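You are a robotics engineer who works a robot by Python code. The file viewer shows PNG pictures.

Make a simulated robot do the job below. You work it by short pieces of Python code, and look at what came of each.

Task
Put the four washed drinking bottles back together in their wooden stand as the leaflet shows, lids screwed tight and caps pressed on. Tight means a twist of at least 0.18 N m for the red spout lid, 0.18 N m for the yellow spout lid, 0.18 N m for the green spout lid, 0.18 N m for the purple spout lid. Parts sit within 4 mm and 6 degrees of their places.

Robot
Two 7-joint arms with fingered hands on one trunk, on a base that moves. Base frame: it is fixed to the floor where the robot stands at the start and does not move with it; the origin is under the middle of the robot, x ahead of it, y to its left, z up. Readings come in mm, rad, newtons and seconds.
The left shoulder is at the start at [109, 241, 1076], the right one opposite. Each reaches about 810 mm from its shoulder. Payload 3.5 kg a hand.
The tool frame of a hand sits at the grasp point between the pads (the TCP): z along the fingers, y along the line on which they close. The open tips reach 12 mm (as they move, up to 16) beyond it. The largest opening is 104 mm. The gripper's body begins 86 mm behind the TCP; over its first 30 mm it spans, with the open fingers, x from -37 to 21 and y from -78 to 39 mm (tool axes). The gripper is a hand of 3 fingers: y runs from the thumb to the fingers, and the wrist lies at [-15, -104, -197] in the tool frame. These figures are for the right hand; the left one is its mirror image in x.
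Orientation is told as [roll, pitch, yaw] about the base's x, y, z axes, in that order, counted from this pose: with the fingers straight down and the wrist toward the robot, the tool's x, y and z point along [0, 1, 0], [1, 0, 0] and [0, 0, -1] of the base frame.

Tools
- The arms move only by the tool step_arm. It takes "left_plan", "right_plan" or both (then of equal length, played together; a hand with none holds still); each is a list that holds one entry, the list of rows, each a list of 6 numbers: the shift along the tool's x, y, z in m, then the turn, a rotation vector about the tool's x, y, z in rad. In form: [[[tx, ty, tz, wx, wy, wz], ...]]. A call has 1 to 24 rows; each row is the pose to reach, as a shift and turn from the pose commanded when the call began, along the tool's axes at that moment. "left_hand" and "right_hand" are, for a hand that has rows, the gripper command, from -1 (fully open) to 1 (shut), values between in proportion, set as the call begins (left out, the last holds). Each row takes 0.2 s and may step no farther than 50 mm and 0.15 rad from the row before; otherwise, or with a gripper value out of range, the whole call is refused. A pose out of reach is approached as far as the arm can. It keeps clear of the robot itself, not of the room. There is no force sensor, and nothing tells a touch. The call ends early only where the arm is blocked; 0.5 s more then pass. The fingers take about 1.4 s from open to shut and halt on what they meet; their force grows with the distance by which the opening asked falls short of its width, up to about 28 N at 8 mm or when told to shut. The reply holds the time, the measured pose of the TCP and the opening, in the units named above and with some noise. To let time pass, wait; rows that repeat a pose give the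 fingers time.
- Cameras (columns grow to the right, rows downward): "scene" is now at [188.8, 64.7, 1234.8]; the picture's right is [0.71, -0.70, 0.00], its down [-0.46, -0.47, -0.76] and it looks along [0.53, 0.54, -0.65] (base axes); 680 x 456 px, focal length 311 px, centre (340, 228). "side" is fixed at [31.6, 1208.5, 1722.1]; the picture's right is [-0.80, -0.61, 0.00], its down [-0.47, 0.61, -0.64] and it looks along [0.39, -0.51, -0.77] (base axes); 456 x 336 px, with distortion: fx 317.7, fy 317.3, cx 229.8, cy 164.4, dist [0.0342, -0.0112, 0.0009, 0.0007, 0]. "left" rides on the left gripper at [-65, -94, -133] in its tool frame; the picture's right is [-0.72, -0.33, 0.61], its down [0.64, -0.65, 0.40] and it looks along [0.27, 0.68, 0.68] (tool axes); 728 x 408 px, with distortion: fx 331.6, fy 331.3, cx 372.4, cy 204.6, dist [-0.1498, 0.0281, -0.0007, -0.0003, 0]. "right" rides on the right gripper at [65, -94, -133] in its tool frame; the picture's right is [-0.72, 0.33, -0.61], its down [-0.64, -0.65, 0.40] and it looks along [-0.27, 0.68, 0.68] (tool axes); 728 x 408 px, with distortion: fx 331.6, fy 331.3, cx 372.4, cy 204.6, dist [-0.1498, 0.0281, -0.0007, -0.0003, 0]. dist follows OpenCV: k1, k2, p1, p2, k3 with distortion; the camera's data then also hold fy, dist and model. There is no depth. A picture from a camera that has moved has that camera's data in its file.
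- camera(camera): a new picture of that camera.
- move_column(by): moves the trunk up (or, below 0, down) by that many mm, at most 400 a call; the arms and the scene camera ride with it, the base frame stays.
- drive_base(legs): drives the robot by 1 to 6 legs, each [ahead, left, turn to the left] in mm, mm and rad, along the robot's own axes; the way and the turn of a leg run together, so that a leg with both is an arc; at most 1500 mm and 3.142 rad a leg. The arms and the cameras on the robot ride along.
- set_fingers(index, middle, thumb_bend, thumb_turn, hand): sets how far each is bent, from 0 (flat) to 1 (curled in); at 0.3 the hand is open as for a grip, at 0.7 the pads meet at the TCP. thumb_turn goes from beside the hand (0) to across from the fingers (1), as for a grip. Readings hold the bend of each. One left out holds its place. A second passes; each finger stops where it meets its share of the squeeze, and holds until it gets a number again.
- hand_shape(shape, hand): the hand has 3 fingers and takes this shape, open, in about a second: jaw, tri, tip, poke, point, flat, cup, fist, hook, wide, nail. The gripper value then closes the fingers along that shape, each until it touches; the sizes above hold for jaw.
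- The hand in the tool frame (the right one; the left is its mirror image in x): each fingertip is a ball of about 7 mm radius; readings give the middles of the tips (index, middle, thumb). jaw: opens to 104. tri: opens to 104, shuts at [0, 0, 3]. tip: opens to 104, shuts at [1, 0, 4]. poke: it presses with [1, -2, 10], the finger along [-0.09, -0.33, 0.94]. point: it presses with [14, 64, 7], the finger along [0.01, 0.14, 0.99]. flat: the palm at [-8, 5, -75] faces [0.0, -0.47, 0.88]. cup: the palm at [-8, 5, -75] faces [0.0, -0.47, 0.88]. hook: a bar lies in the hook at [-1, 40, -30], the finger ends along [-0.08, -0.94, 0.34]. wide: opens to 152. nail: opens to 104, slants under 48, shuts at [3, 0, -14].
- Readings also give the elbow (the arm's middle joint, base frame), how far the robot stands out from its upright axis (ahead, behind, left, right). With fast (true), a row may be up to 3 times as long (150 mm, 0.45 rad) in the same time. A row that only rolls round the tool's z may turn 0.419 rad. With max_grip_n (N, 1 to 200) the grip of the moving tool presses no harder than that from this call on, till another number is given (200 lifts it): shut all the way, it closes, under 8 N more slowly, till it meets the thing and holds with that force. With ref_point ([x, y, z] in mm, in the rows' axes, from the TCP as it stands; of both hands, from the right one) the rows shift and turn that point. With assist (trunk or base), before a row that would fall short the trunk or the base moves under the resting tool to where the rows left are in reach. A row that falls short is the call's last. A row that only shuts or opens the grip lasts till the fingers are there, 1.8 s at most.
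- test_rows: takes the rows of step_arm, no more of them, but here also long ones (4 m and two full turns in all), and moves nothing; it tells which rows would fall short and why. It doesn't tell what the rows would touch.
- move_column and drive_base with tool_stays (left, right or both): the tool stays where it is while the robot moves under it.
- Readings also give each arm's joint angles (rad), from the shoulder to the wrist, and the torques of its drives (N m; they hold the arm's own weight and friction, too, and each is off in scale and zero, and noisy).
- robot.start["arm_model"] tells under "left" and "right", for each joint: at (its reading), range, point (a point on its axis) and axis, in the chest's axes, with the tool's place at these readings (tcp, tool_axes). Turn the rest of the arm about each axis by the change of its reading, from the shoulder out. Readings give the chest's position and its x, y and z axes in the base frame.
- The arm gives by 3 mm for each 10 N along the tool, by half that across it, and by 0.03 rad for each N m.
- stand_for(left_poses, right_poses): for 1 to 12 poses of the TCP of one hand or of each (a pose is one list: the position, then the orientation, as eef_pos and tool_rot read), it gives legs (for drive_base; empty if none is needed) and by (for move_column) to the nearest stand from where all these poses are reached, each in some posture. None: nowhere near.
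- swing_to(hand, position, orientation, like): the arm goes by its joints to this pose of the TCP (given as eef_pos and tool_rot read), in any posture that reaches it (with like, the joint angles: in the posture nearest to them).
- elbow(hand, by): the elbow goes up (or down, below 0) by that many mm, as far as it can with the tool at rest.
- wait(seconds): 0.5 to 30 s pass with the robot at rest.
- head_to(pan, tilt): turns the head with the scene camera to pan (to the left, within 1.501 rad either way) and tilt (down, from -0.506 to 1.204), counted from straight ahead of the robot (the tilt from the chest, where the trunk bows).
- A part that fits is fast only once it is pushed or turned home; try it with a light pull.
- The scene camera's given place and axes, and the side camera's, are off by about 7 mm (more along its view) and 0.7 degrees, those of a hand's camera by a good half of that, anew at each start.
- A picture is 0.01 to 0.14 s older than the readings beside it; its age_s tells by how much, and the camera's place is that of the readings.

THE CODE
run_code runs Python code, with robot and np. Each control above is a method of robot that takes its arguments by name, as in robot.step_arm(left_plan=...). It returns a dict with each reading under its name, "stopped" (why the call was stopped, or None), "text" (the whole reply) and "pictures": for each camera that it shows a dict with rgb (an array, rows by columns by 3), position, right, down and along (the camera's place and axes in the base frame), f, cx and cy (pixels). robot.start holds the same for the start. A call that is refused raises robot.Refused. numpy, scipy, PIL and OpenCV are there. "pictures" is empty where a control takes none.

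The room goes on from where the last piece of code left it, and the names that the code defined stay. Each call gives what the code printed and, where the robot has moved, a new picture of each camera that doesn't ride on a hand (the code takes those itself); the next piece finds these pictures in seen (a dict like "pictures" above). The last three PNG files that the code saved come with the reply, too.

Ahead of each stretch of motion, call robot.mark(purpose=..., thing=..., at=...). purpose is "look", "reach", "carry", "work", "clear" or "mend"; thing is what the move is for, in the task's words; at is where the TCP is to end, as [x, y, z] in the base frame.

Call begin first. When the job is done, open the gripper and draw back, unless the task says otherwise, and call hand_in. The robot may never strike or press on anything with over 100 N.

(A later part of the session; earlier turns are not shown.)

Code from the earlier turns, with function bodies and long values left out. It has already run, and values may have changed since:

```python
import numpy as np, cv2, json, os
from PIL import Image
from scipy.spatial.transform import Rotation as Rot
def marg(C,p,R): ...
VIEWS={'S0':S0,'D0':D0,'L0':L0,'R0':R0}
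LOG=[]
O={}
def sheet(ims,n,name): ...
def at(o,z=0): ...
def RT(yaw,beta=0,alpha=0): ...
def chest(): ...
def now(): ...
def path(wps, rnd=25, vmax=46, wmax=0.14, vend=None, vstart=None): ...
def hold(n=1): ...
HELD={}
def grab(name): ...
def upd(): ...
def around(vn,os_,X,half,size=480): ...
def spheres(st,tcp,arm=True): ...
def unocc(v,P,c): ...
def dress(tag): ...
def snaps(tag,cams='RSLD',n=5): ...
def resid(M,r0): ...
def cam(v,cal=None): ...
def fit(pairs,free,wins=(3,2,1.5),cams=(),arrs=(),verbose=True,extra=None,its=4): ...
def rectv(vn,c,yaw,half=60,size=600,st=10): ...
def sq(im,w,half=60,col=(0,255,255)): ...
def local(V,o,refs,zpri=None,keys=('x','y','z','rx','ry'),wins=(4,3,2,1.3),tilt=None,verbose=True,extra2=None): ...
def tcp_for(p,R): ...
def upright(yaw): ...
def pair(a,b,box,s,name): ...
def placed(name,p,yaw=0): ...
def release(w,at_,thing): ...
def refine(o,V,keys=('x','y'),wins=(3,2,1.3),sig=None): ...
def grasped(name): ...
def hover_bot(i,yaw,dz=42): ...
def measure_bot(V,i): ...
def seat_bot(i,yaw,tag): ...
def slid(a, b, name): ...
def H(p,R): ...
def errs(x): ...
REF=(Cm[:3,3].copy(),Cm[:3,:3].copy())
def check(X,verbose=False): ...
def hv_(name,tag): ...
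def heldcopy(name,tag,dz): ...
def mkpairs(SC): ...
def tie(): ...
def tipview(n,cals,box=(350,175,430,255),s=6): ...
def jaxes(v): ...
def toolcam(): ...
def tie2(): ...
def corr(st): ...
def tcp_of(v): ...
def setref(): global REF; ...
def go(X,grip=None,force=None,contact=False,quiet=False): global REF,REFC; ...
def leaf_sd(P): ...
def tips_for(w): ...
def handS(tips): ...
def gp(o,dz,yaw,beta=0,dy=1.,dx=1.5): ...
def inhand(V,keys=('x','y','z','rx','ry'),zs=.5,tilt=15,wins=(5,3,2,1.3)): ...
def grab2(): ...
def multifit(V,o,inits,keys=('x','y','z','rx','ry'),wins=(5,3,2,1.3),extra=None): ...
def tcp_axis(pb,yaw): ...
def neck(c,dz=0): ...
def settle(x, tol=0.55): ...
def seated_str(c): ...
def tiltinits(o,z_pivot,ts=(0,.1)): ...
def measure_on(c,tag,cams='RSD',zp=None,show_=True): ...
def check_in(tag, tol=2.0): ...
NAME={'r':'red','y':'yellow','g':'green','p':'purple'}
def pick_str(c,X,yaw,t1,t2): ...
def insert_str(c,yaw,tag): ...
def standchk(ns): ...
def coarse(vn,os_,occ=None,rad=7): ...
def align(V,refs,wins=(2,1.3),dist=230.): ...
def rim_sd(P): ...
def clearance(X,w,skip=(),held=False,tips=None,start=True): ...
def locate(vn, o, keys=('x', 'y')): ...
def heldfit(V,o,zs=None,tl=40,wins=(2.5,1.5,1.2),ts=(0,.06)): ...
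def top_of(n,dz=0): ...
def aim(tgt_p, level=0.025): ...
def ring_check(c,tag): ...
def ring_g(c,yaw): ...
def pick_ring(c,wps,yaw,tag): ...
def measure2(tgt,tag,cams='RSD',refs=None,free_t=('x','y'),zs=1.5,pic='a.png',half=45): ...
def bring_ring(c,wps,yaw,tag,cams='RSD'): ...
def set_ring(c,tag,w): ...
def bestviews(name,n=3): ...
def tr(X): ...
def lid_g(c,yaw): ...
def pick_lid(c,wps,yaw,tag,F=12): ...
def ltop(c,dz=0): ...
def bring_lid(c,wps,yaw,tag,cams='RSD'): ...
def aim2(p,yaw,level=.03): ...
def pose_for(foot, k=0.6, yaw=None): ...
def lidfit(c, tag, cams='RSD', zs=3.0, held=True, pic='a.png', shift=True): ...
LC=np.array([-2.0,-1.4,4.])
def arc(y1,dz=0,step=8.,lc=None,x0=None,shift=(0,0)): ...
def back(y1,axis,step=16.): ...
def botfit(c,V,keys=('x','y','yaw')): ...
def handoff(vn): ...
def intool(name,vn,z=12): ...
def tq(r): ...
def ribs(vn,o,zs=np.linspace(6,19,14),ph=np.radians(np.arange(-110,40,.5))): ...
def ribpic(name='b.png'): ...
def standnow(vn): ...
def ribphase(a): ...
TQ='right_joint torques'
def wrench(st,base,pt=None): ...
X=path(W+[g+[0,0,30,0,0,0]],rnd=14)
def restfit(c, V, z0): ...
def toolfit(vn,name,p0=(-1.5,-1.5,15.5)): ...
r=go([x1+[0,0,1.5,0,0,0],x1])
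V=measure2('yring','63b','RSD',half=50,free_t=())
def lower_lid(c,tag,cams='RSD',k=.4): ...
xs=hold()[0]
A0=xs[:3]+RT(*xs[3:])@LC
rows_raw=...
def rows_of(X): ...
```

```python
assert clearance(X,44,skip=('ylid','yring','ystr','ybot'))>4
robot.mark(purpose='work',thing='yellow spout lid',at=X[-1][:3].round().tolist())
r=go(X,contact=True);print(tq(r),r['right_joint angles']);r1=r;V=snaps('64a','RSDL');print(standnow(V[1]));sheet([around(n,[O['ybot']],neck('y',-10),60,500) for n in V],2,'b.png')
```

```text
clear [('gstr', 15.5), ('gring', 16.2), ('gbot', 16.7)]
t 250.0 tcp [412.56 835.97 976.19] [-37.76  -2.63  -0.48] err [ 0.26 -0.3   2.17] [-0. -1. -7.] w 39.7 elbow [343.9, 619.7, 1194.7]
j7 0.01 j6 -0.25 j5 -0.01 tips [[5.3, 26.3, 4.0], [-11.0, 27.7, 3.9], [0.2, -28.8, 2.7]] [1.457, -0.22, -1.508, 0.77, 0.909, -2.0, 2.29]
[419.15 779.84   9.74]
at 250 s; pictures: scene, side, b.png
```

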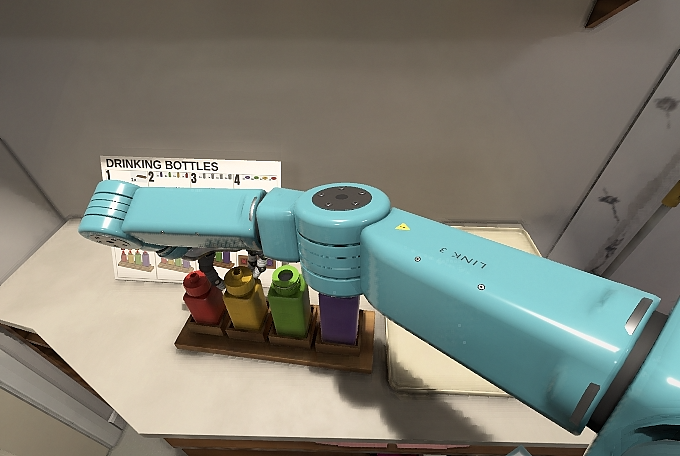

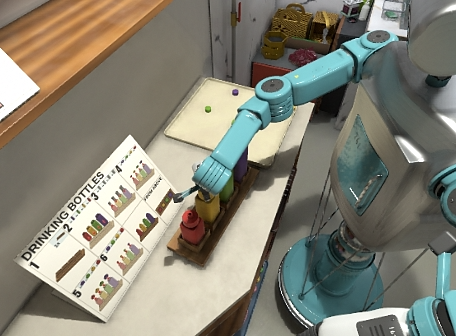

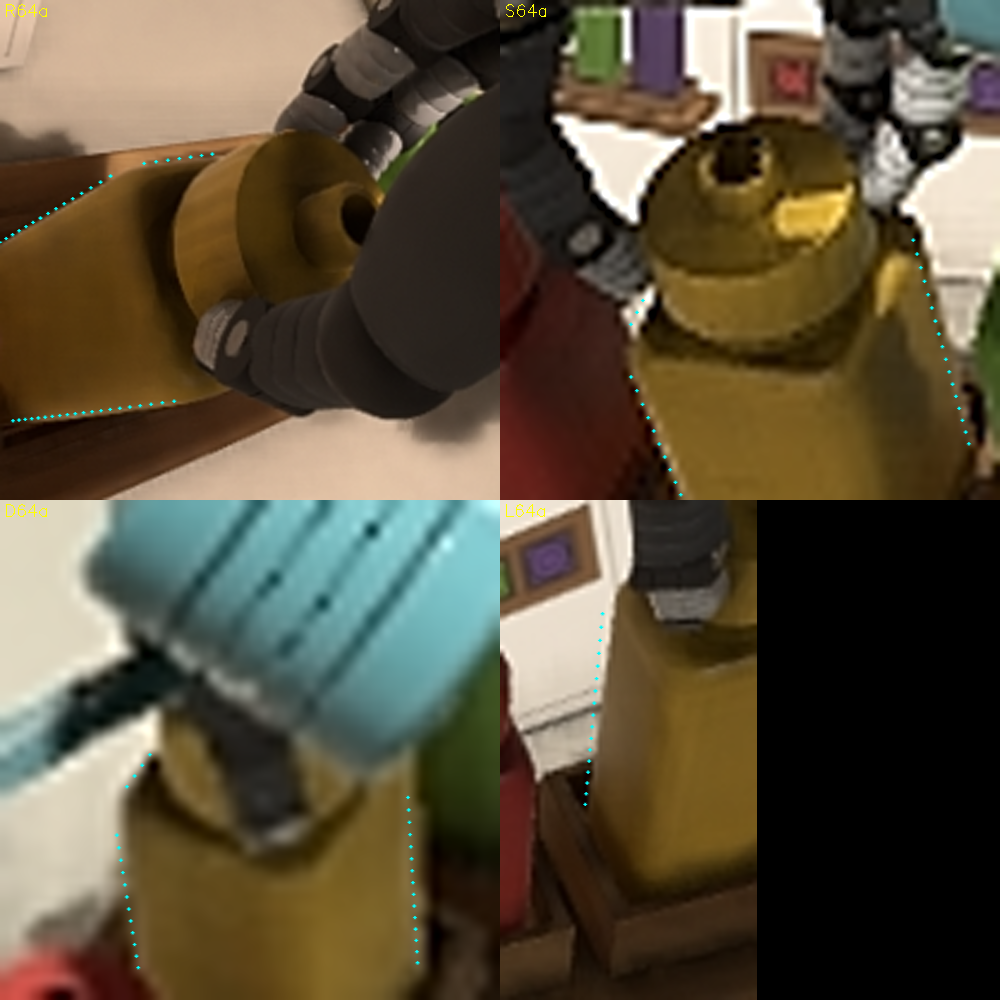

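```python
def regrip(c,y1,axis,tag,z0,cams='RSD'):
    w=2*O[c+'lid']['R']+12;X=back(y1,axis);check(X);assert clearance(X,w,skip=(c+'ring',c+'str',c+'lid'))>2
    r=release(w,X[-1][:3],NAME[c]+' spout lid');print(tq(r));BASE[c,round(hold()[0][3])]=np.array(r[TQ])
    robot.mark(purpose='reach',thing=NAME[c]+' spout lid',at=X[-1][:3].round().tolist())
    r=go(X,contact=True);print(tq(r))
    placed(c+'lid',neck(c,z0));V=lidfit(c,tag,cams,held=False);bx=botfit(c,V[1:]);print('stand',standnow(V[1]));rel=intool(c+'lid',V[0]);print('lid mid in tool',rel);return rel
BASE={}
print(A0);rel=regrip('y',169,A0+[-.6,.6,-2.3],'64b',-8.8)
```

```text
[412.29 834.67 973.69]
15 rows; least margin 0.23 ok
clear [('ybot', 6.3), ('gstr', 13.0), ('gring', 13.6)]
t 251.1 tcp [412.33 835.21 973.71] [-37.39  -2.8   -0.3 ] err [ 0.02 -1.06 -0.32] [-1.  3. -0.] w 59.1 elbow [340.5, 616.9, 1196.6]
j7 0.05 j6 -0.41 j5 -0.42 tips [[5.7, 37.7, 3.6], [-10.6, 37.3, 4.1], [0.1, -37.4, 2.9]]
t 254.7 tcp [410.83 833.15 975.92] [169.05   0.15  -0.07] err [ 0.68 -0.76 -0.25] [-4.  3.  3.] w 59.6 elbow [399.8, 578.0, 1207.0]
j7 0.06 j6 -0.26 j5 0.44 tips [[5.7, 37.7, 3.6], [-10.6, 37.3, 4.1], [0.1, -37.4, 2.9]]
{'R64b': (283, 0.4), 'S64b': (801, 0.19), 'D64b': (709, 0.2)}
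{'R64b': [0.8, -1.1, -0.4, 6.1, -4.1, 0.1]}
[(165, 260), (166, 259), (163, 253), (158, 259), (166, 263)] {'R64b': (81, 0.29), 'S64b': (122, 0.25), 'D64b': (60, 0.5)}
{'k': 'lid', 'x': 409.6, 'y': 832.3, 'h': 23.0, 'H': 35.0, 'R': 23.8, 'sR': 8.3, 'sr': 5.5, 'z': 959.2, 'rx': -17.9, 'ry': 12.5, 'yaw': 0.0}
slip [ 0.02 -2.51  0.01] LID off neck [ 0.02 -2.51 -8.79] top [ 0.02 -2.51 14.21] tilt -18 13 torques [15.62, -0.66, 2.62, 1.09, 0.44, -0.26, 0.06] tips [[5.7, 37.7, 3.6], [-10.6, 37.3, 4.1], [0.1, -37.4, 2.9]]
bottle {'x': 408.92, 'y': 834.57, 'yaw': 4.19} moved {'x': -0.68, 'y': -0.23, 'yaw': -5.48}
stand [418.84 779.87   9.72]
lid mid in tool [-0.37 -0.36  5.81]
at 255 s; pictures: scene, side, a.png
```

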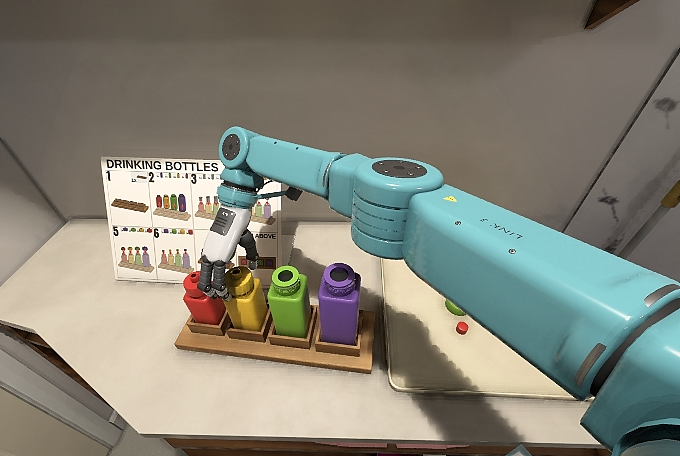

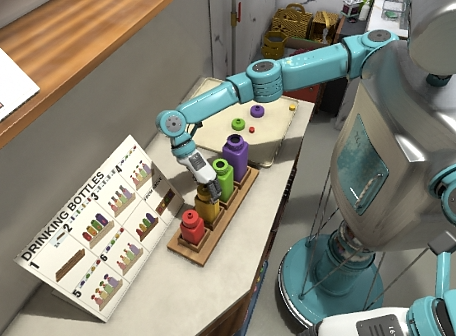

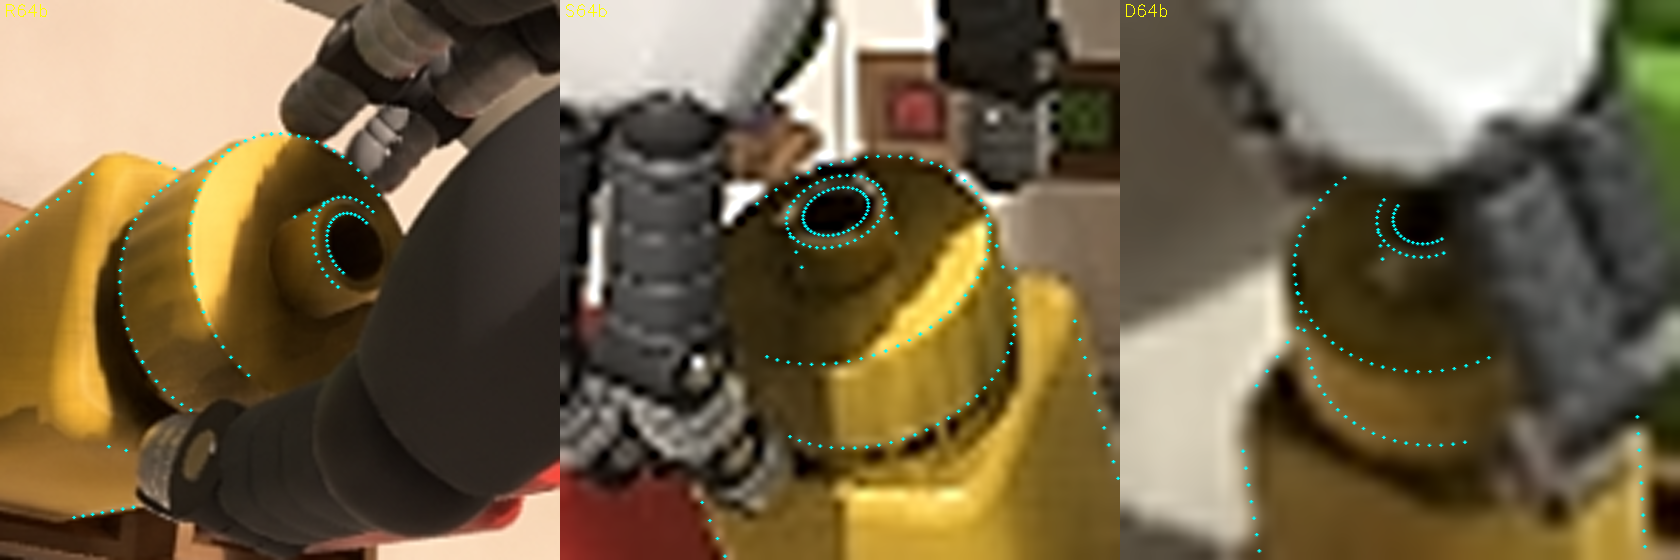

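```python
def grip_lid(c,F=12):
    robot.mark(purpose='work',thing=NAME[c]+' spout lid',at=hold()[0][:3].round().tolist())
    r=go(hold(),grip=1,force=F,contact=True);print(tq(r));grab(c+'lid');HELD['p'][:2]=LC[:2];HELD.pop('Dm',None);return r
X=arc(-36,-2.6,step=8.56,shift=(-2.,2.2));check(X);assert clearance(X,44,skip=('ylid','yring','ystr','ybot'))>4
grip_lid('y');r=go(X,contact=True);print(tq(r),r['right_joint angles']);r2=r;V=snaps('64c','RS');print(standnow(V[1]));sheet([around(n,[O['ybot']],neck('y',-10),60,500) for n in V],2,'b.png')
assert r[TQ][6]<.2 and r['right_fingertips'][2][0]>-2
rel=regrip('y',169,A0+[-.6,.4,-4.2],'64d',-10.5)
```

```text
24 rows; least margin 0.19 ok
clear [('rlid', 17.0), ('gstr', 17.2), ('gring', 17.8)]
t 256.1 tcp [410.7  833.44 975.72] [168.94   0.18   0.16] err [ 0.55 -0.47 -0.46] [-5. -1.  1.] w 42.6 elbow [399.8, 578.0, 1207.0]
j7 0.13 j6 -0.19 j5 0.55 tips [[6.4, 27.2, 4.5], [-12.0, 28.4, 3.9], [-0.1, -29.7, 2.9]]
t 261.5 tcp [412.48 837.76 974.51] [-35.98  -0.38   0.  ] err [ 0.54 -0.46  1.73] [-3.  0. -2.] w 42.0 elbow [355.0, 613.3, 1205.0]
j7 0.12 j6 -0.16 j5 -0.09 tips [[6.4, 27.2, 4.5], [-10.2, 27.3, 3.8], [-0.1, -29.7, 2.9]] [1.494, -0.178, -1.606, 0.871, 1.011, -1.95, 2.363]
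[418.9  779.8    9.69]
15 rows; least margin 0.23 ok
clear [('ybot', 4.3), ('rlid', 12.7), ('gstr', 15.0)]
t 262.7 tcp [412.01 837.65 973.65] [-35.82  -0.45   0.09] err [ 0.08 -0.57  0.87] [-3.  2.  1.] w 58.1 elbow [355.0, 613.3, 1205.0]
j7 0.06 j6 -0.40 j5 -0.40 tips [[5.7, 35.9, 4.0], [-10.7, 36.9, 3.6], [-0.6, -38.2, 3.2]]
t 266.0 tcp [410.51 834.62 974.5 ] [169.09  -0.12  -0.29] err [0.29 0.87 0.23] [2. 6. 4.] w 58.1 elbow [401.2, 573.8, 1203.9]
j7 0.09 j6 -0.23 j5 0.43 tips [[5.7, 35.9, 4.0], [-10.7, 36.9, 3.6], [-0.6, -38.2, 3.2]]
{'R64d': (280, 0.43), 'S64d': (802, 0.18), 'D64d': (708, 0.2)}
{'R64d': [-0.3, -1.7, -0.4, 6.7, -4.4, 2.0]}
[(165, 264), (168, 264), (164, 255), (158, 260), (166, 269)] {'R64d': (78, 0.29), 'S64d': (124, 0.26), 'D64d': (62, 0.42)}
{'k': 'lid', 'x': 409.5, 'y': 832.7, 'h': 23.0, 'H': 35.0, 'R': 23.8, 'sR': 8.3, 'sr': 5.5, 'z': 957.3, 'rx': -22.0, 'ry': 11.2, 'yaw': -0.0}
slip [-0.06 -2.11 -0.16] LID off neck [ -0.06  -2.11 -10.66] top [-0.06 -2.11 12.34] tilt -22 11 torques [15.57, -0.5, 2.5, 0.94, 0.43, -0.23, 0.09] tips [[5.7, 35.9, 4.0], [-10.7, 36.9, 3.6], [-0.6, -38.2, 3.2]]
bottle {'x': 408.97, 'y': 835.04, 'yaw': 2.93} moved {'x': -0.63, 'y': 0.24, 'yaw': -6.74}
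stand [418.73 779.89   9.73]
lid mid in tool [-0.69 -0.87  5.73]
at 266 s; pictures: scene, side, b.png, a.png
```

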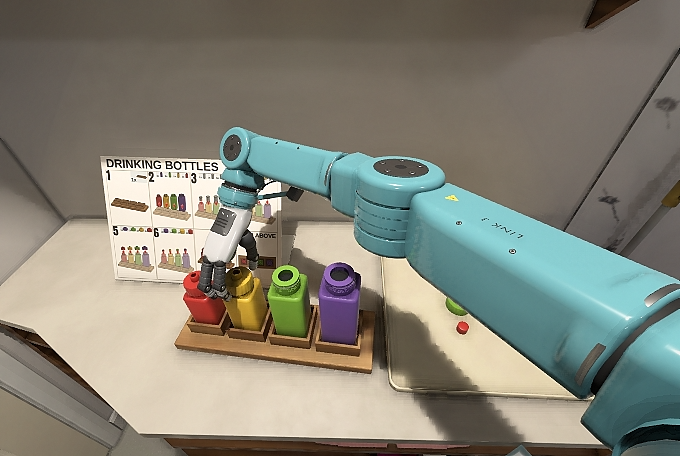

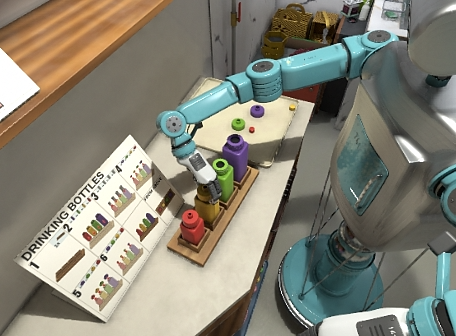

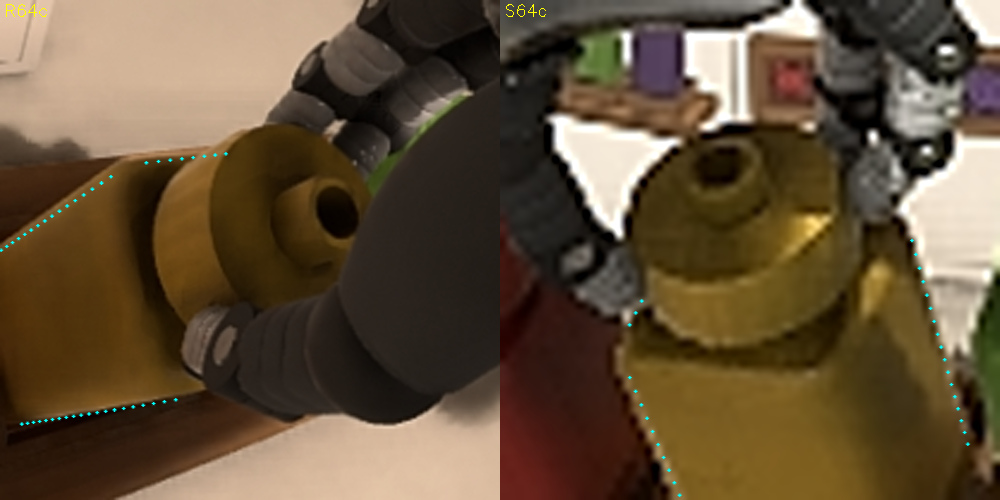

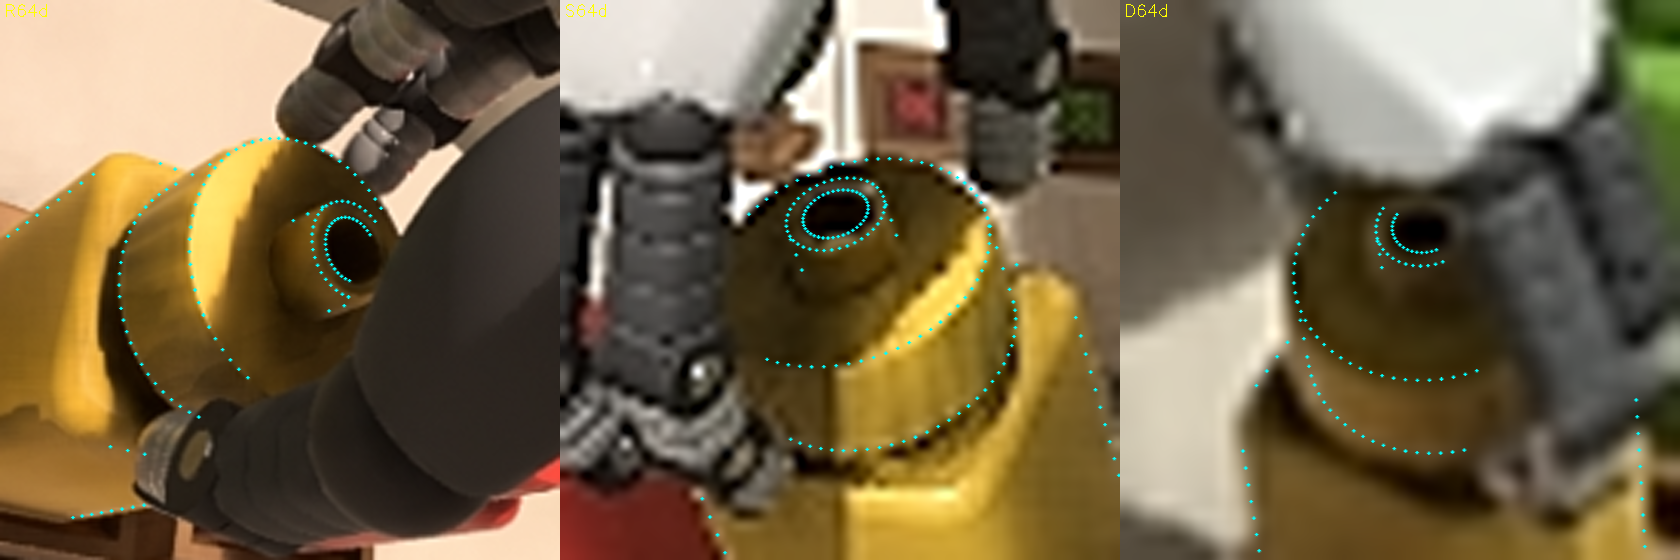

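```python
def tighten(c,ys,tag,F=15,sh=(-2.,1.2),span=205.):
    grip_lid(c,F);V=snaps(tag,'RS');s0=standnow(V[1]);y0=hold()[0][3]
    for k,y in enumerate(ys):
        f=(hold()[0][3]-y)/span;X=arc(y,-f*span/120*1.15,step=8.5 if k==0 else 6.5,shift=(sh[0]*f,sh[1]*f));check(X)
        r=go(X,contact=True);V=snaps(tag+'abcdefghij'[k],'RS');s=standnow(V[1]);ea=Rot.from_matrix(now()[1]@REF[1].T).as_rotvec()[2]*1000
        print('   turned',round(y0-y),tq(r),'lag',round(ea),'stand',s-s0)
        if r[TQ][6]>.29 or abs(s[2]-s0[2])>.4: break
    sheet([around(n,[O[c+'bot']],neck(c,-10),60,500) for n in V],2,'b.png');return r
r=tighten('y',(45,20,1,-18,-36),'65')
```

```text
t 267.1 tcp [411.27 833.96 973.64] [169.04  -0.01   0.09] err [ 1.05  0.2  -0.62] [-2. -0.  3.] w 43.5 elbow [400.7, 575.0, 1203.3]
j7 0.05 j6 -0.13 j5 0.53 tips [[5.3, 28.6, 4.3], [-11.2, 29.8, 3.4], [-0.3, -30.3, 3.1]]
15 rows; least margin 0.54 ok
t 270.5 tcp [409.04 837.43 973.32] [45.19 -0.21  0.33] err [-0.85 -0.59  0.51] [-2.  1.  1.] w 41.9 elbow [458.0, 508.9, 1243.0]
   turned 124 j7 0.17 j6 -0.01 j5 -0.71 tips [[6.9, 27.7, 4.4], [-10.8, 28.6, 4.0], [1.5, -30.0, 3.7]] lag 1 stand [-0.05  0.06  0.01]
4 rows; least margin 0.54 ok
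t 271.7 tcp [411.5  836.91 973.63] [20.45 -0.24  0.31] err [ 0.77 -1.2   1.25] [-2.  1.  8.] w 41.5 elbow [436.2, 543.2, 1235.6]
   turned 149 j7 0.21 j6 -0.25 j5 -0.85 tips [[6.9, 27.7, 4.4], [-10.8, 28.6, 4.0], [-0.8, -29.8, 2.9]] lag 8 stand [ 0.17  0.02 -0.02]
3 rows; least margin 0.42 ok
t 272.7 tcp [410.79 838.12 972.33] [ 1.35 -0.25  0.46] err [-0.53  0.2   0.25] [-2.  4.  6.] w 41.0 elbow [413.5, 564.3, 1224.7]
   turned 168 j7 0.39 j6 -0.51 j5 -0.55 tips [[7.6, 27.0, 4.0], [-10.8, 28.6, 4.0], [-4.1, -29.4, 3.3]] lag 6 stand [ 0.15 -0.15 -0.01]
at 273 s; pictures: scene, side, b.png
```

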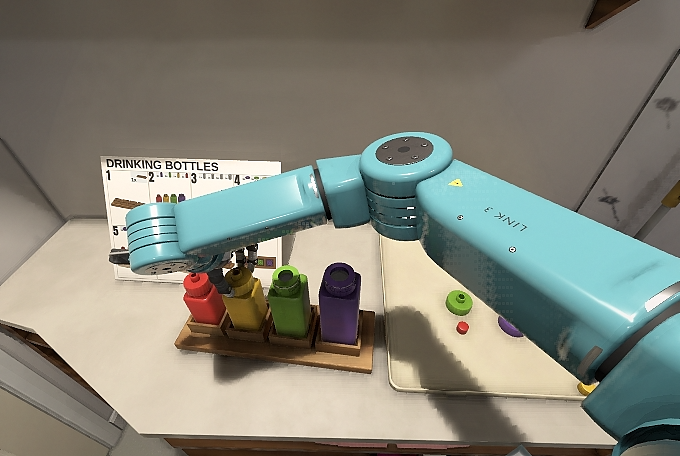

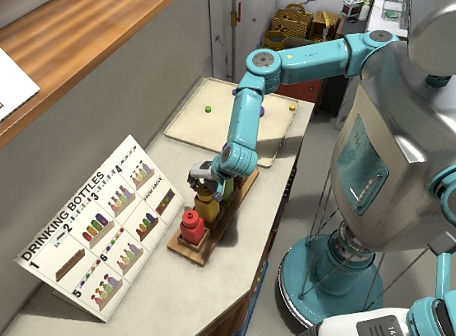

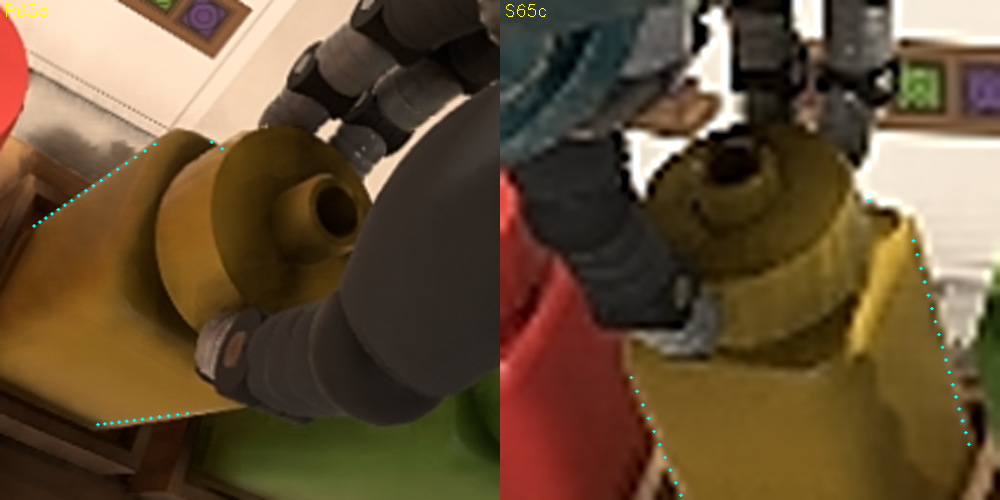

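```python
rl=r;r=release(60,REF[0]+[0,0,50],'yellow spout lid');print(tq(r));w,s_=wrench(rl,np.array(r[TQ]));print('wrench',w.round(2),s_.round(2))
placed('ylid',neck('y',-12));O['ylid'].update(y=833.3)
for yaw in(60,90,120,150,180,210):
    g=lid_g('g',yaw);print(yaw,round(marg(chest(),g[:3],RT(yaw)),2),end=' ');clearance([g+[0,0,30,0,0,0],g],67.4,start=False,skip=('glid',))
C=chest()
for y in range(-80,260,20): print(y,round(marg(C,neck('g',4),RT(y)),2),round(marg(C,neck('p',4),RT(y)),2),end=' | ')
X=arc(-50,-2,x0=np.r_[neck('g',4),250,0,0]);clearance(X,65,start=False,skip=('gring','gstr'))
X=arc(-50,-2,x0=np.r_[neck('p',4),250,0,0]);clearance(X,70,start=False,skip=('pring','pstr'))
```

```text
t 274.1 tcp [411.18 836.52 971.69] [ 0.97 -0.16  0.24] err [-0.13 -1.4  -0.38] [-0.  0. -0.] w 58.9 elbow [413.9, 568.4, 1219.2]
j7 0.10 j6 -0.29 j5 -0.52 tips [[5.6, 37.6, 4.2], [-11.4, 35.9, 4.6], [-1.5, -38.2, 3.4]]
wrench [ 0.09 -0.09  0.88  0.02  0.01 -0.34] [0.57 0.67 0.83 0.12 0.1  0.08]
60 0.86 clear [('rcap', 22.4), ('plid', 39.5), ('gcap', 110.6)]
90 1.07 clear [('plid', 32.3), ('rcap', 40.0), ('pcap', 106.8)]
120 0.79 clear [('rcap', 29.2), ('plid', 43.7), ('gcap', 95.7)]
150 0.58 clear [('rcap', 8.9), ('plid', 56.2), ('gcap', 95.7)]
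180 0.33 clear [('rcap', 0.6), ('plid', 64.5), ('gcap', 93.9)]
210 0.46 clear [('rcap', 0.7), ('plid', 46.7), ('gcap', 95.7)]
-80 0.04 0.03 | -60 0.17 0.05 | -40 0.27 0.16 | -20 0.42 0.34 | 0 0.47 0.31 | 20 0.54 0.21 | 40 0.48 0.17 | 60 0.47 0.2 | 80 0.54 0.29 | 100 0.66 0.42 | 120 0.83 0.58 | 140 0.88 0.74 | 160 0.7 0.69 | 180 0.52 0.55 | 200 0.38 0.46 | 220 0.26 0.38 | 240 0.19 0.31 | clear [('gbot', 4.7), ('ylid', 10.6), ('pring', 11.2)]
clear [('pbot', 4.7), ('gring', 16.5), ('gbot', 18.5)]
at 274 s; pictures: scene, side
```

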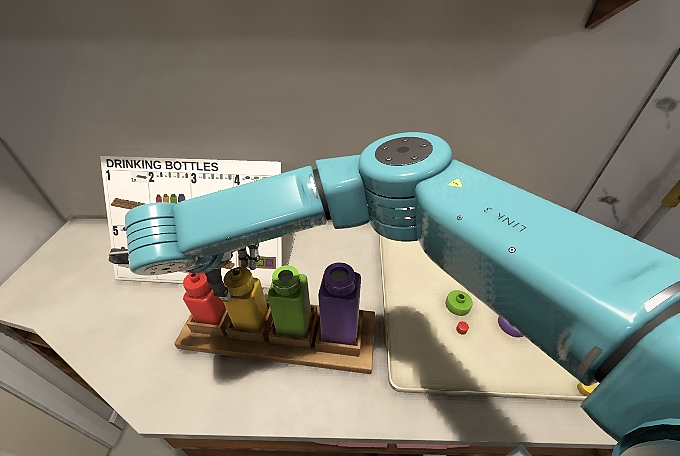

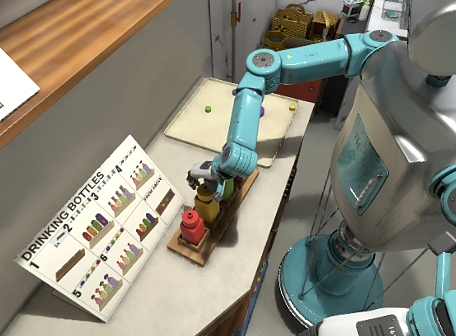

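```python
p=REF[0];g=lid_g('g',105)
W=[[p[0],p[1],p[2]+58,10,0,0],[480,770,1065,35,0],[550,600,1050,70,0],g+[-4,20,100,-4,0,0]]
X=path(W+[g+[0,0,30,0,0,0]],rnd=14);print(X.round(1)[:4]);assert clearance(X,64,skip=('yring','ystr'))>3
pick_lid('g',W,105,'66')
```

```text
[[ 411.3  837.9  996.2    4.8   -0.1    0.1]
 [ 415.6  833.7 1029.1   11.1   -0.     0. ]
 [ 435.7  813.8 1042.5   18.9   -0.     0. ]
 [ 457.1  792.6 1053.4   26.7    0.     0. ]]
clear [('ylid', 4.9), ('ybot', 8.8), ('glid', 10.0)]
17 rows; least margin 0.45 ok
clear [('glid', 10.5), ('ylid', 26.6), ('pring', 27.7)]
clear [('plid', 36.0), ('rcap', 38.1), ('pcap', 100.1)]
t 278.0 tcp [598.11 416.98 854.55] [105.    -0.08  -0.28] err [-1.12  0.77  1.09] [3. 5. 4.] w 66.0 elbow [452.3, 197.8, 1219.7]
refined {'x': (598.5, 0.2), 'y': (415.1, -0.1)} {'R66a': (98, 0.29)}
   from [600.4 415. ] free z [598.37 414.27 807.71]
t 278.9 tcp [596.4  416.67 821.02] [105.01  -0.07  -0.18] err [ 0.69  0.87 -0.23] [ 4. -0.  0.] w 66.0 elbow [455.3, 209.8, 1199.8]
refined {'x': (599.5, 0.1), 'y': (414.7, 0.1)} {'R66b': (63, 0.37)}
   from [598.51 415.12] free z [599.67 415.54 805.06]
lid in tool [-2.5  -2.79 14.69]
t 280.2 tcp [596.43 416.46 821.34] [105.    -0.12  -0.17] err [0.72 0.65 0.1 ] [ 3. -1.  0.] w 47.5 elbow [455.2, 209.3, 1203.4]
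[[5.9, 28.3, 3.7], [-11.0, 30.8, 4.2], [0.2, -33.2, 2.7]]
t 281.2 tcp [596.25 414.89 852.49] [104.95  -0.22  -0.08] err [ 0.53 -1.02  1.16] [ 2. -3. -1.] w 45.5 elbow [449.5, 196.8, 1216.0]
[[5.9, 27.8, 4.1], [-11.0, 29.2, 3.4], [0.2, -33.2, 2.7]]
[(130, 202), (120, 199), (134, 194), (131, 197), (117, 191)] {'R66c': (41, 0.26), 'S66c': (110, 0.22), 'D66c': (43, 0.15)}
{'k': 'lid', 'x': 600.1, 'y': 414.6, 'h': 23.0, 'H': 35.0, 'R': 26.2, 'sR': 9.3, 'sr': 6.5, 'z': 834.8, 'rx': -19.4, 'ry': -17.2, 'yaw': -0.0}
[-3.58 -1.27 17.74] [ 0.01  0.02 -1.  ]
at 281 s; pictures: scene, side, b.png
```

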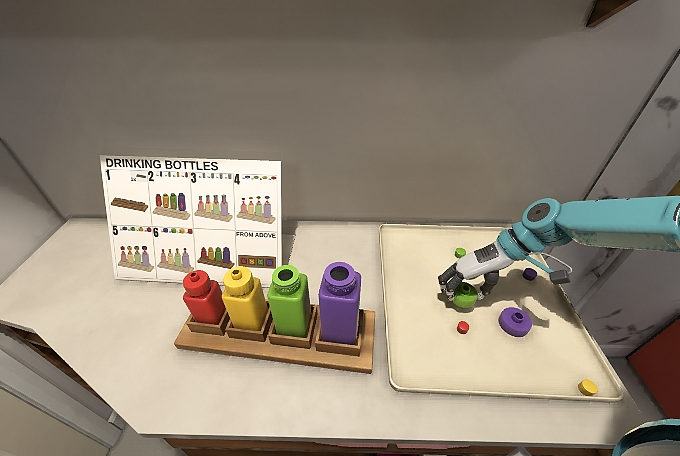

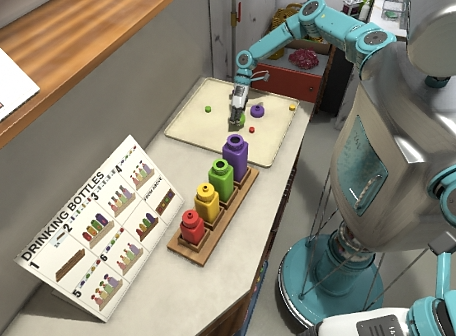

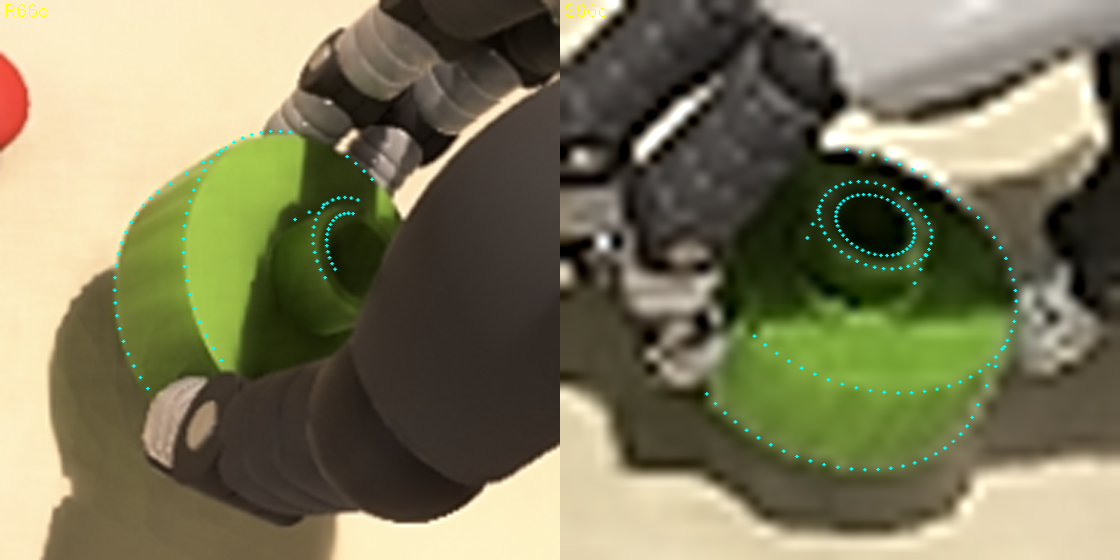

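```python
print(standnow('S66c'))
def bring_lid(c,wps,yaw,tag,cams='RSD',pre=(2.5,1.2,1.)):
    hv=aim2(ltop(c,8)+pre,yaw);wps=[list(w)+([hv[4],hv[5]] if len(w)==4 else []) for w in wps]
    X=path(wps+[hv+[4,-2,26,0,0,0],hv],rnd=14);check(X);assert clearance(X[1:],2*O[c+'lid']['R']-4,held=True,start=False)>4
    r=go(X);V=measure2(c+'ring',tag+'a',cams,half=50,free_t=());o=O[c+'lid'];print('off neck',at(o)-neck(c));assert np.hypot(o['rx'],o['ry'])<120
HELD['R']=RT(105).T@upright(0);HELD['p'][:]=[-2.6,-1.6,16.8]
bring_lid('g',[[596,430,915,107,0],[560,570,1040,135],[490,700,1085,157]],165,'67')
```

```text
[418.79 779.79   9.72]
13 rows; least margin 0.55 ok
clear [('gring', 8.5), ('gstr', 13.7), ('gbot', 16.7)]
t 284.2 tcp [ 423.71  744.6  1020.75] [164.9   -0.01  -0.19] err [-0.33  0.7   0.31] [ 1. -1. -3.] w 45.3 elbow [478.7, 460.0, 1250.7]
{'R67a': (341, 0.31), 'S67a': (857, 0.21), 'D67a': (706, 0.24)}
{'R67a': [-1.0, -1.4, 0.2, 3.7, -6.1, -0.8]}
[(142, 218), (168, 227), (148, 221), (118, 203), (114, 185)] {'R67a': (48, 0.23), 'S67a': (99, 0.17), 'D67a': (80, 0.22)}
{'k': 'lid', 'x': 424.5, 'y': 745.1, 'h': 23.0, 'H': 35.0, 'R': 26.2, 'sR': 9.3, 'sr': 6.5, 'z': 1002.9, 'rx': -50.0, 'ry': 11.0, 'yaw': 60.2}
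hand off [-1.5  -2.45 -0.65] slip [ 0.08  0.88 -0.44] OFF [-1.32 -0.17  7.28] tilt -50 11
off neck [-1.02  0.41 14.99]
at 284 s; pictures: scene, side, a.png
```

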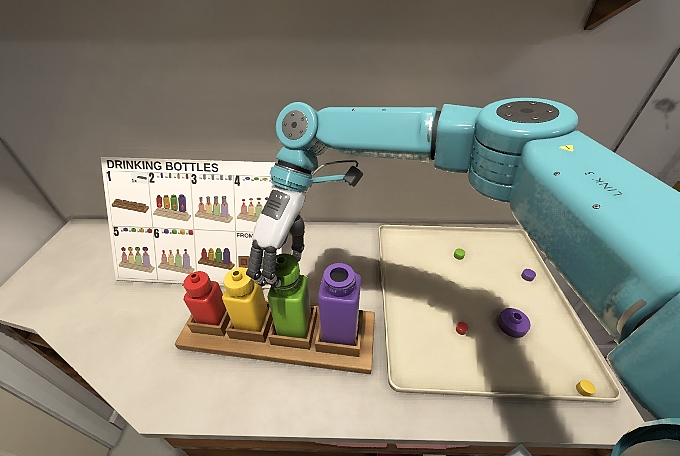

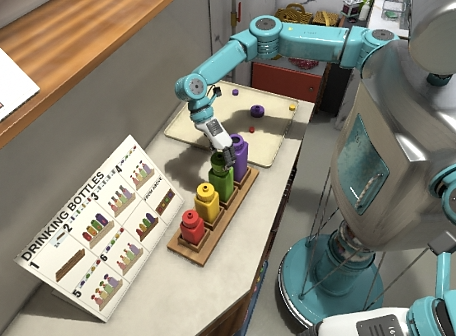

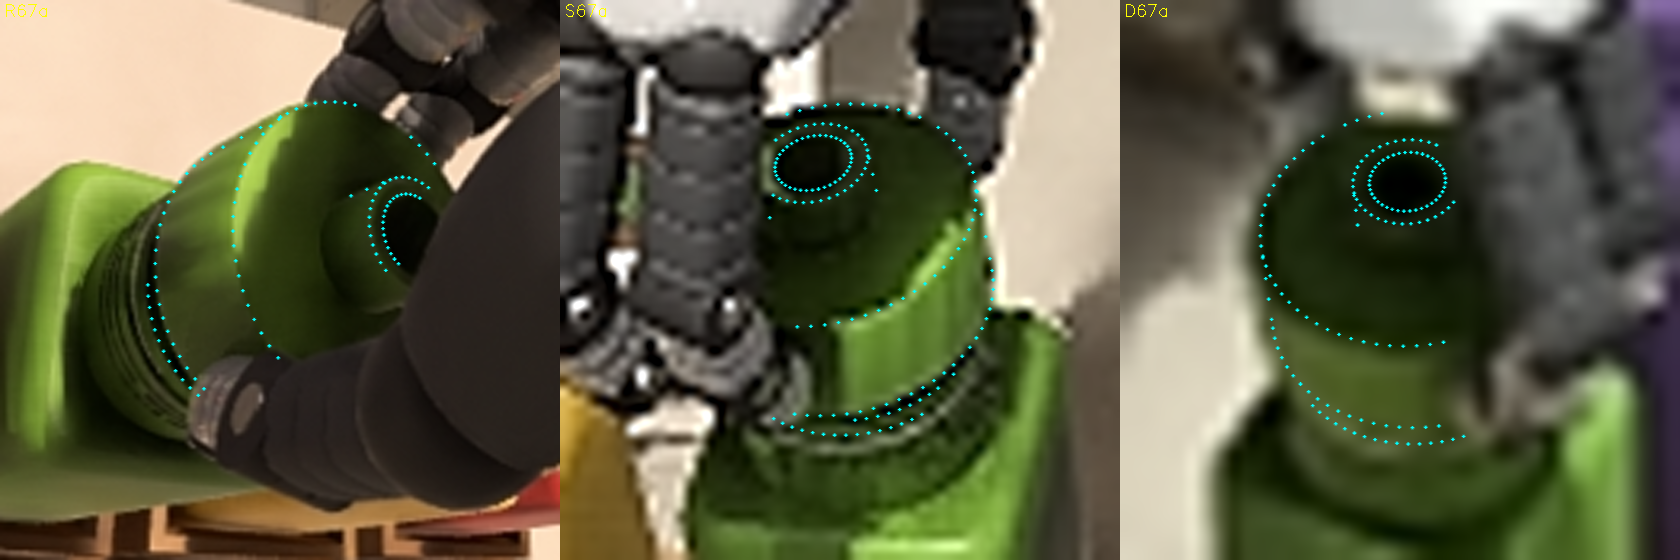

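```python
x1=pose_for(ltop('g',2.0),k=.4);print(hold()[0],x1)
r=go([x1+[0,0,2,0,0,0],x1]);V=measure2('gring','67b','RSD',half=50,free_t=());print('off neck',at(O['glid'])-neck('g'));bx=botfit('g',['S66c','D66c'])
```

```text
[ 424.03  743.9  1020.44  165.09    0.07   -0.21] [ 424.93  743.72 1015.29  165.09   -1.1    -0.26]
t 285.0 tcp [ 424.07  743.24 1015.42] [164.97  -1.08  -0.45] err [-0.89 -0.47  0.11] [ 0.  3. -2.] w 45.3 elbow [481.4, 451.5, 1248.2]
{'R67b': (358, 0.32), 'S67b': (823, 0.21), 'D67b': (683, 0.23)}
{'R67b': [-1.1, -1.3, 1.7, -2.6, -1.1, -1.7]}
[(118, 199), (112, 199), (114, 196), (126, 203), (116, 201)] {'R67b': (41, 0.21), 'S67b': (89, 0.3), 'D67b': (73, 0.36)}
{'k': 'lid', 'x': 426.1, 'y': 746.0, 'h': 23.0, 'H': 35.0, 'R': 26.2, 'sR': 9.3, 'sr': 6.5, 'z': 997.6, 'rx': -11.8, 'ry': -0.5, 'yaw': 60.0}
hand off [ 0.16  1.89 -0.89] slip [1.11 0.01 0.93] OFF [0.32 0.71 2.01] tilt -12 -1
off neck [0.62 1.29 9.72]
bottle {'x': 425.95, 'y': 745.12, 'yaw': 8.22} moved {'x': 0.48, 'y': 0.39, 'yaw': -0.93}
at 285 s; pictures: scene, side, a.png
```

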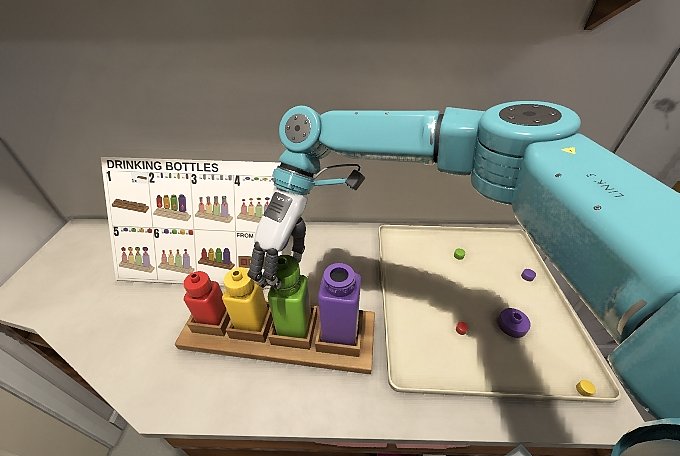

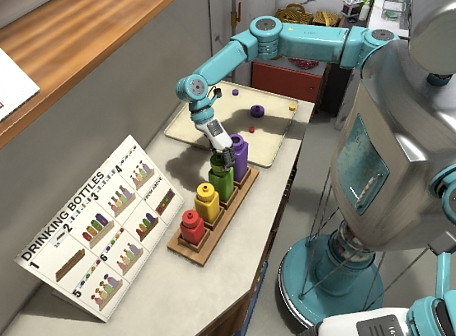

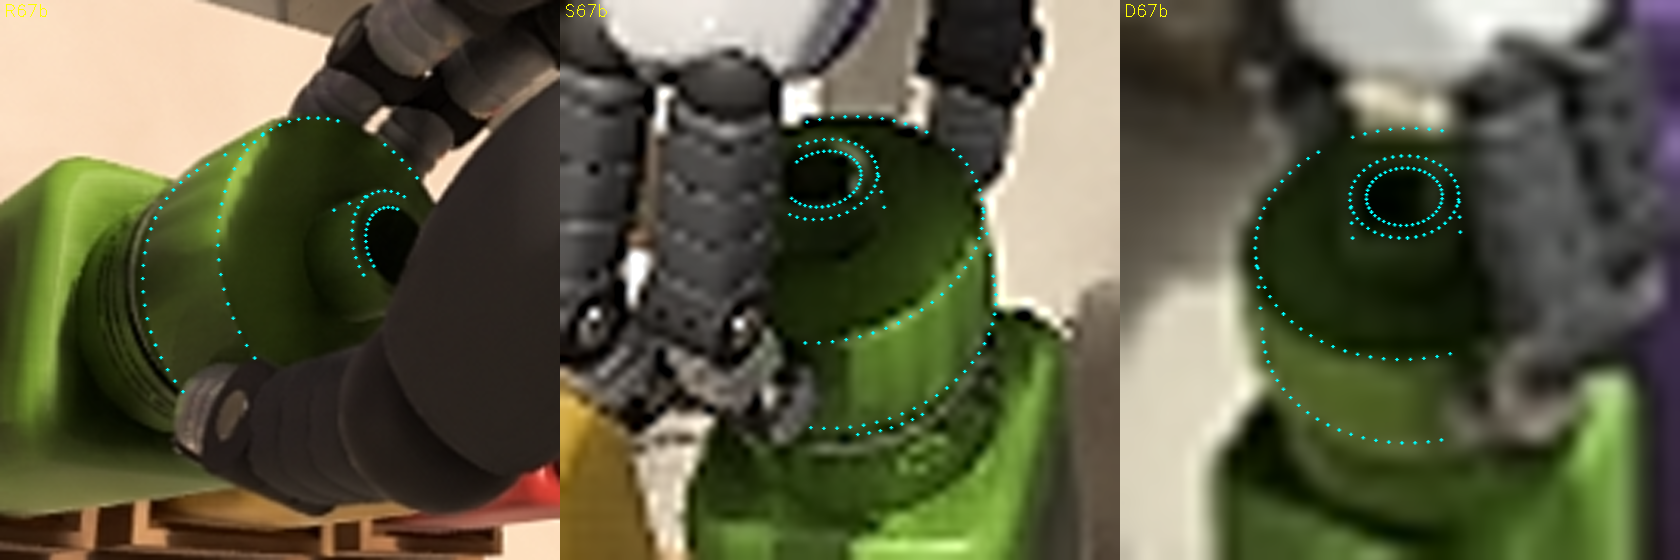

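```python
O['gbot'].update(x=425.7,y=744.9);O['glid'].update(x=425.7,y=745.4);grab2()
lower_lid('g','67',k=.3)
```

```text
t 286.0 tcp [ 425.07  742.81 1006.61] [164.91  -1.15  -0.33] err [ 0.49 -0.25  0.25] [-3.  1. -3.] w 45.4 elbow [481.2, 451.0, 1246.7]
{'R67c': (313, 0.25), 'S67c': (817, 0.21), 'D67c': (675, 0.22)}
{'R67c': [-0.0, -1.2, 0.1, 3.2, -4.3, -1.1]}
[(106, 194), (117, 201), (94, 185), (97, 173), (104, 190)] {'R67c': (40, 0.34), 'S67c': (92, 0.23), 'D67c': (69, 0.55)}
{'k': 'lid', 'x': 425.4, 'y': 744.1, 'h': 23.0, 'H': 35.0, 'R': 26.2, 'sR': 9.3, 'sr': 6.5, 'z': 990.7, 'rx': -58.8, 'ry': 23.7, 'yaw': 60.2}
slip [-1.24 -0.17  0.34] LID off neck [-0.26 -0.84  2.87] top [-0.26 -0.84 25.87] tilt -59 24 torques [12.75, -0.24, 4.62, -0.52, 0.29, -0.13, 0.01] tips [[5.9, 27.8, 4.1], [-11.0, 29.2, 3.4], [0.3, -32.1, 2.8]]
Traceback (most recent call last):
  File "code131", line 2, in <module>
    lower_lid('g','67',k=.3)
    ~~~~~~~~~^^^^^^^^^^^^^^^
  File "code120", line 5, in lower_lid
    assert at(o)[2]<rt-5 and np.hypot(o['rx'],o['ry'])<70
           ^^^^^^^^^^^^^^^^^^^^^^^^^^^^^^^^^^^^^^^^^^^^^^
AssertionError
at 286 s; pictures: scene, side, a.png
```

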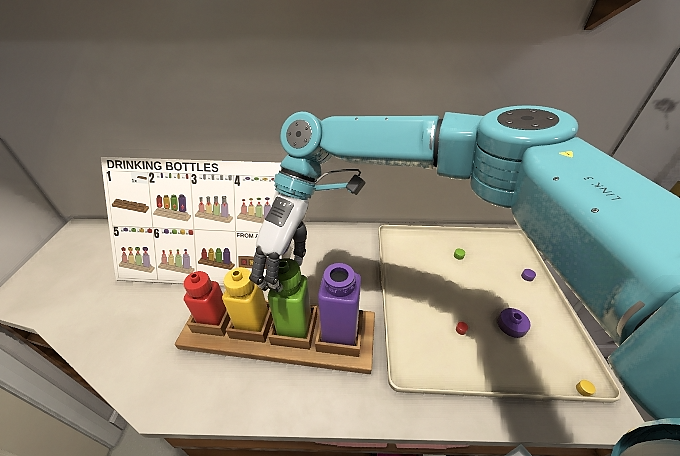

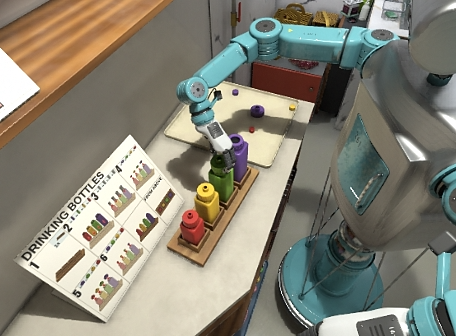

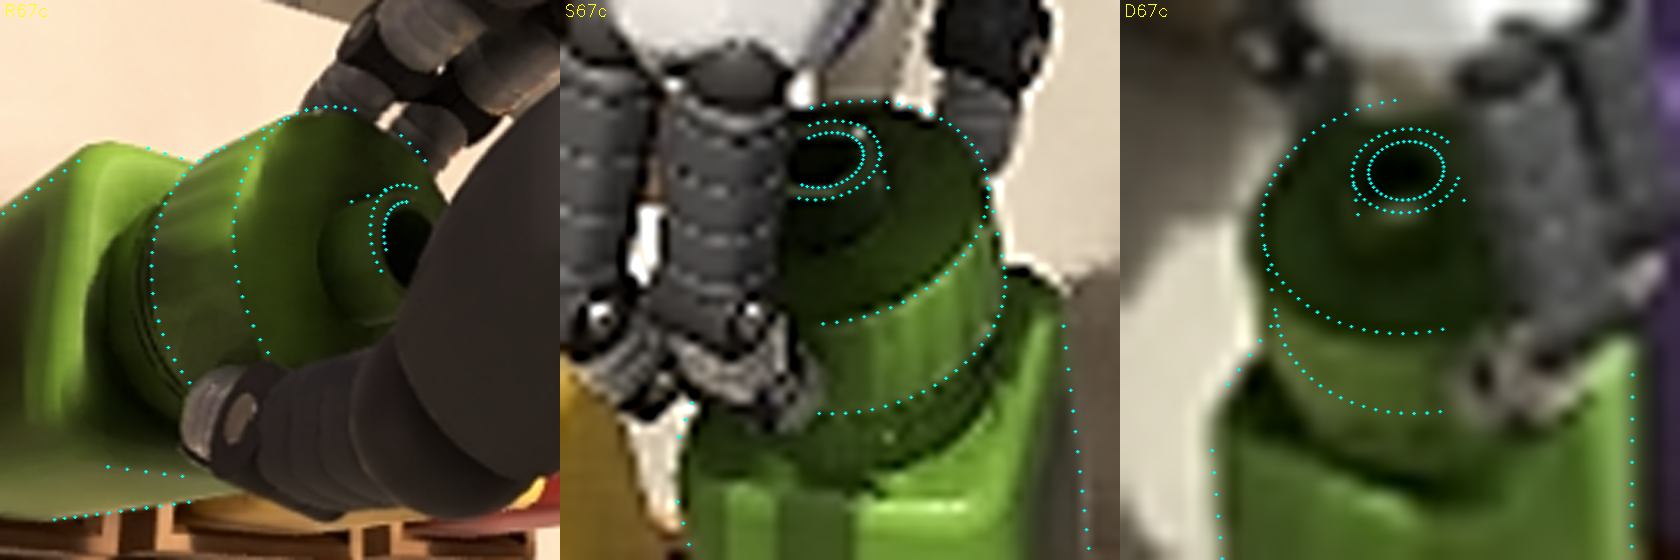

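```python
def raws(ns,box=(270,170,450,350),size=540,gam=.6,name='a.png'):
    Image.fromarray(np.hstack([cv2.resize((255*(VIEWS[n]['rgb'].clip(0,255)/255.)**gam).astype(np.uint8)[box[1]:box[3],box[0]:box[2]],(size,size),interpolation=cv2.INTER_CUBIC) for n in ns])).save(name)
raws(['R67a','R67b','R67c']);raws(['S67a','S67b','S67c'],box=(255,240,325,310),name='b.png')
for l in LOG[-3:]: print(l[TQ],l['right_fingertips'])
```

```text
[13.54, 0.48, 5.2, 0.32, 0.56, 0.06, 0.06] [[5.9, 27.8, 4.1], [-11.0, 29.2, 3.4], [0.3, -32.1, 2.8]]
[13.59, 0.04, 5.14, -0.63, 0.47, 0.0, 0.03] [[5.9, 27.8, 4.1], [-11.0, 29.2, 3.4], [0.3, -32.1, 2.8]]
[12.75, -0.24, 4.62, -0.52, 0.29, -0.13, 0.01] [[5.9, 27.8, 4.1], [-11.0, 29.2, 3.4], [0.3, -32.1, 2.8]]
at 286 s; pictures: a.png, b.png
```

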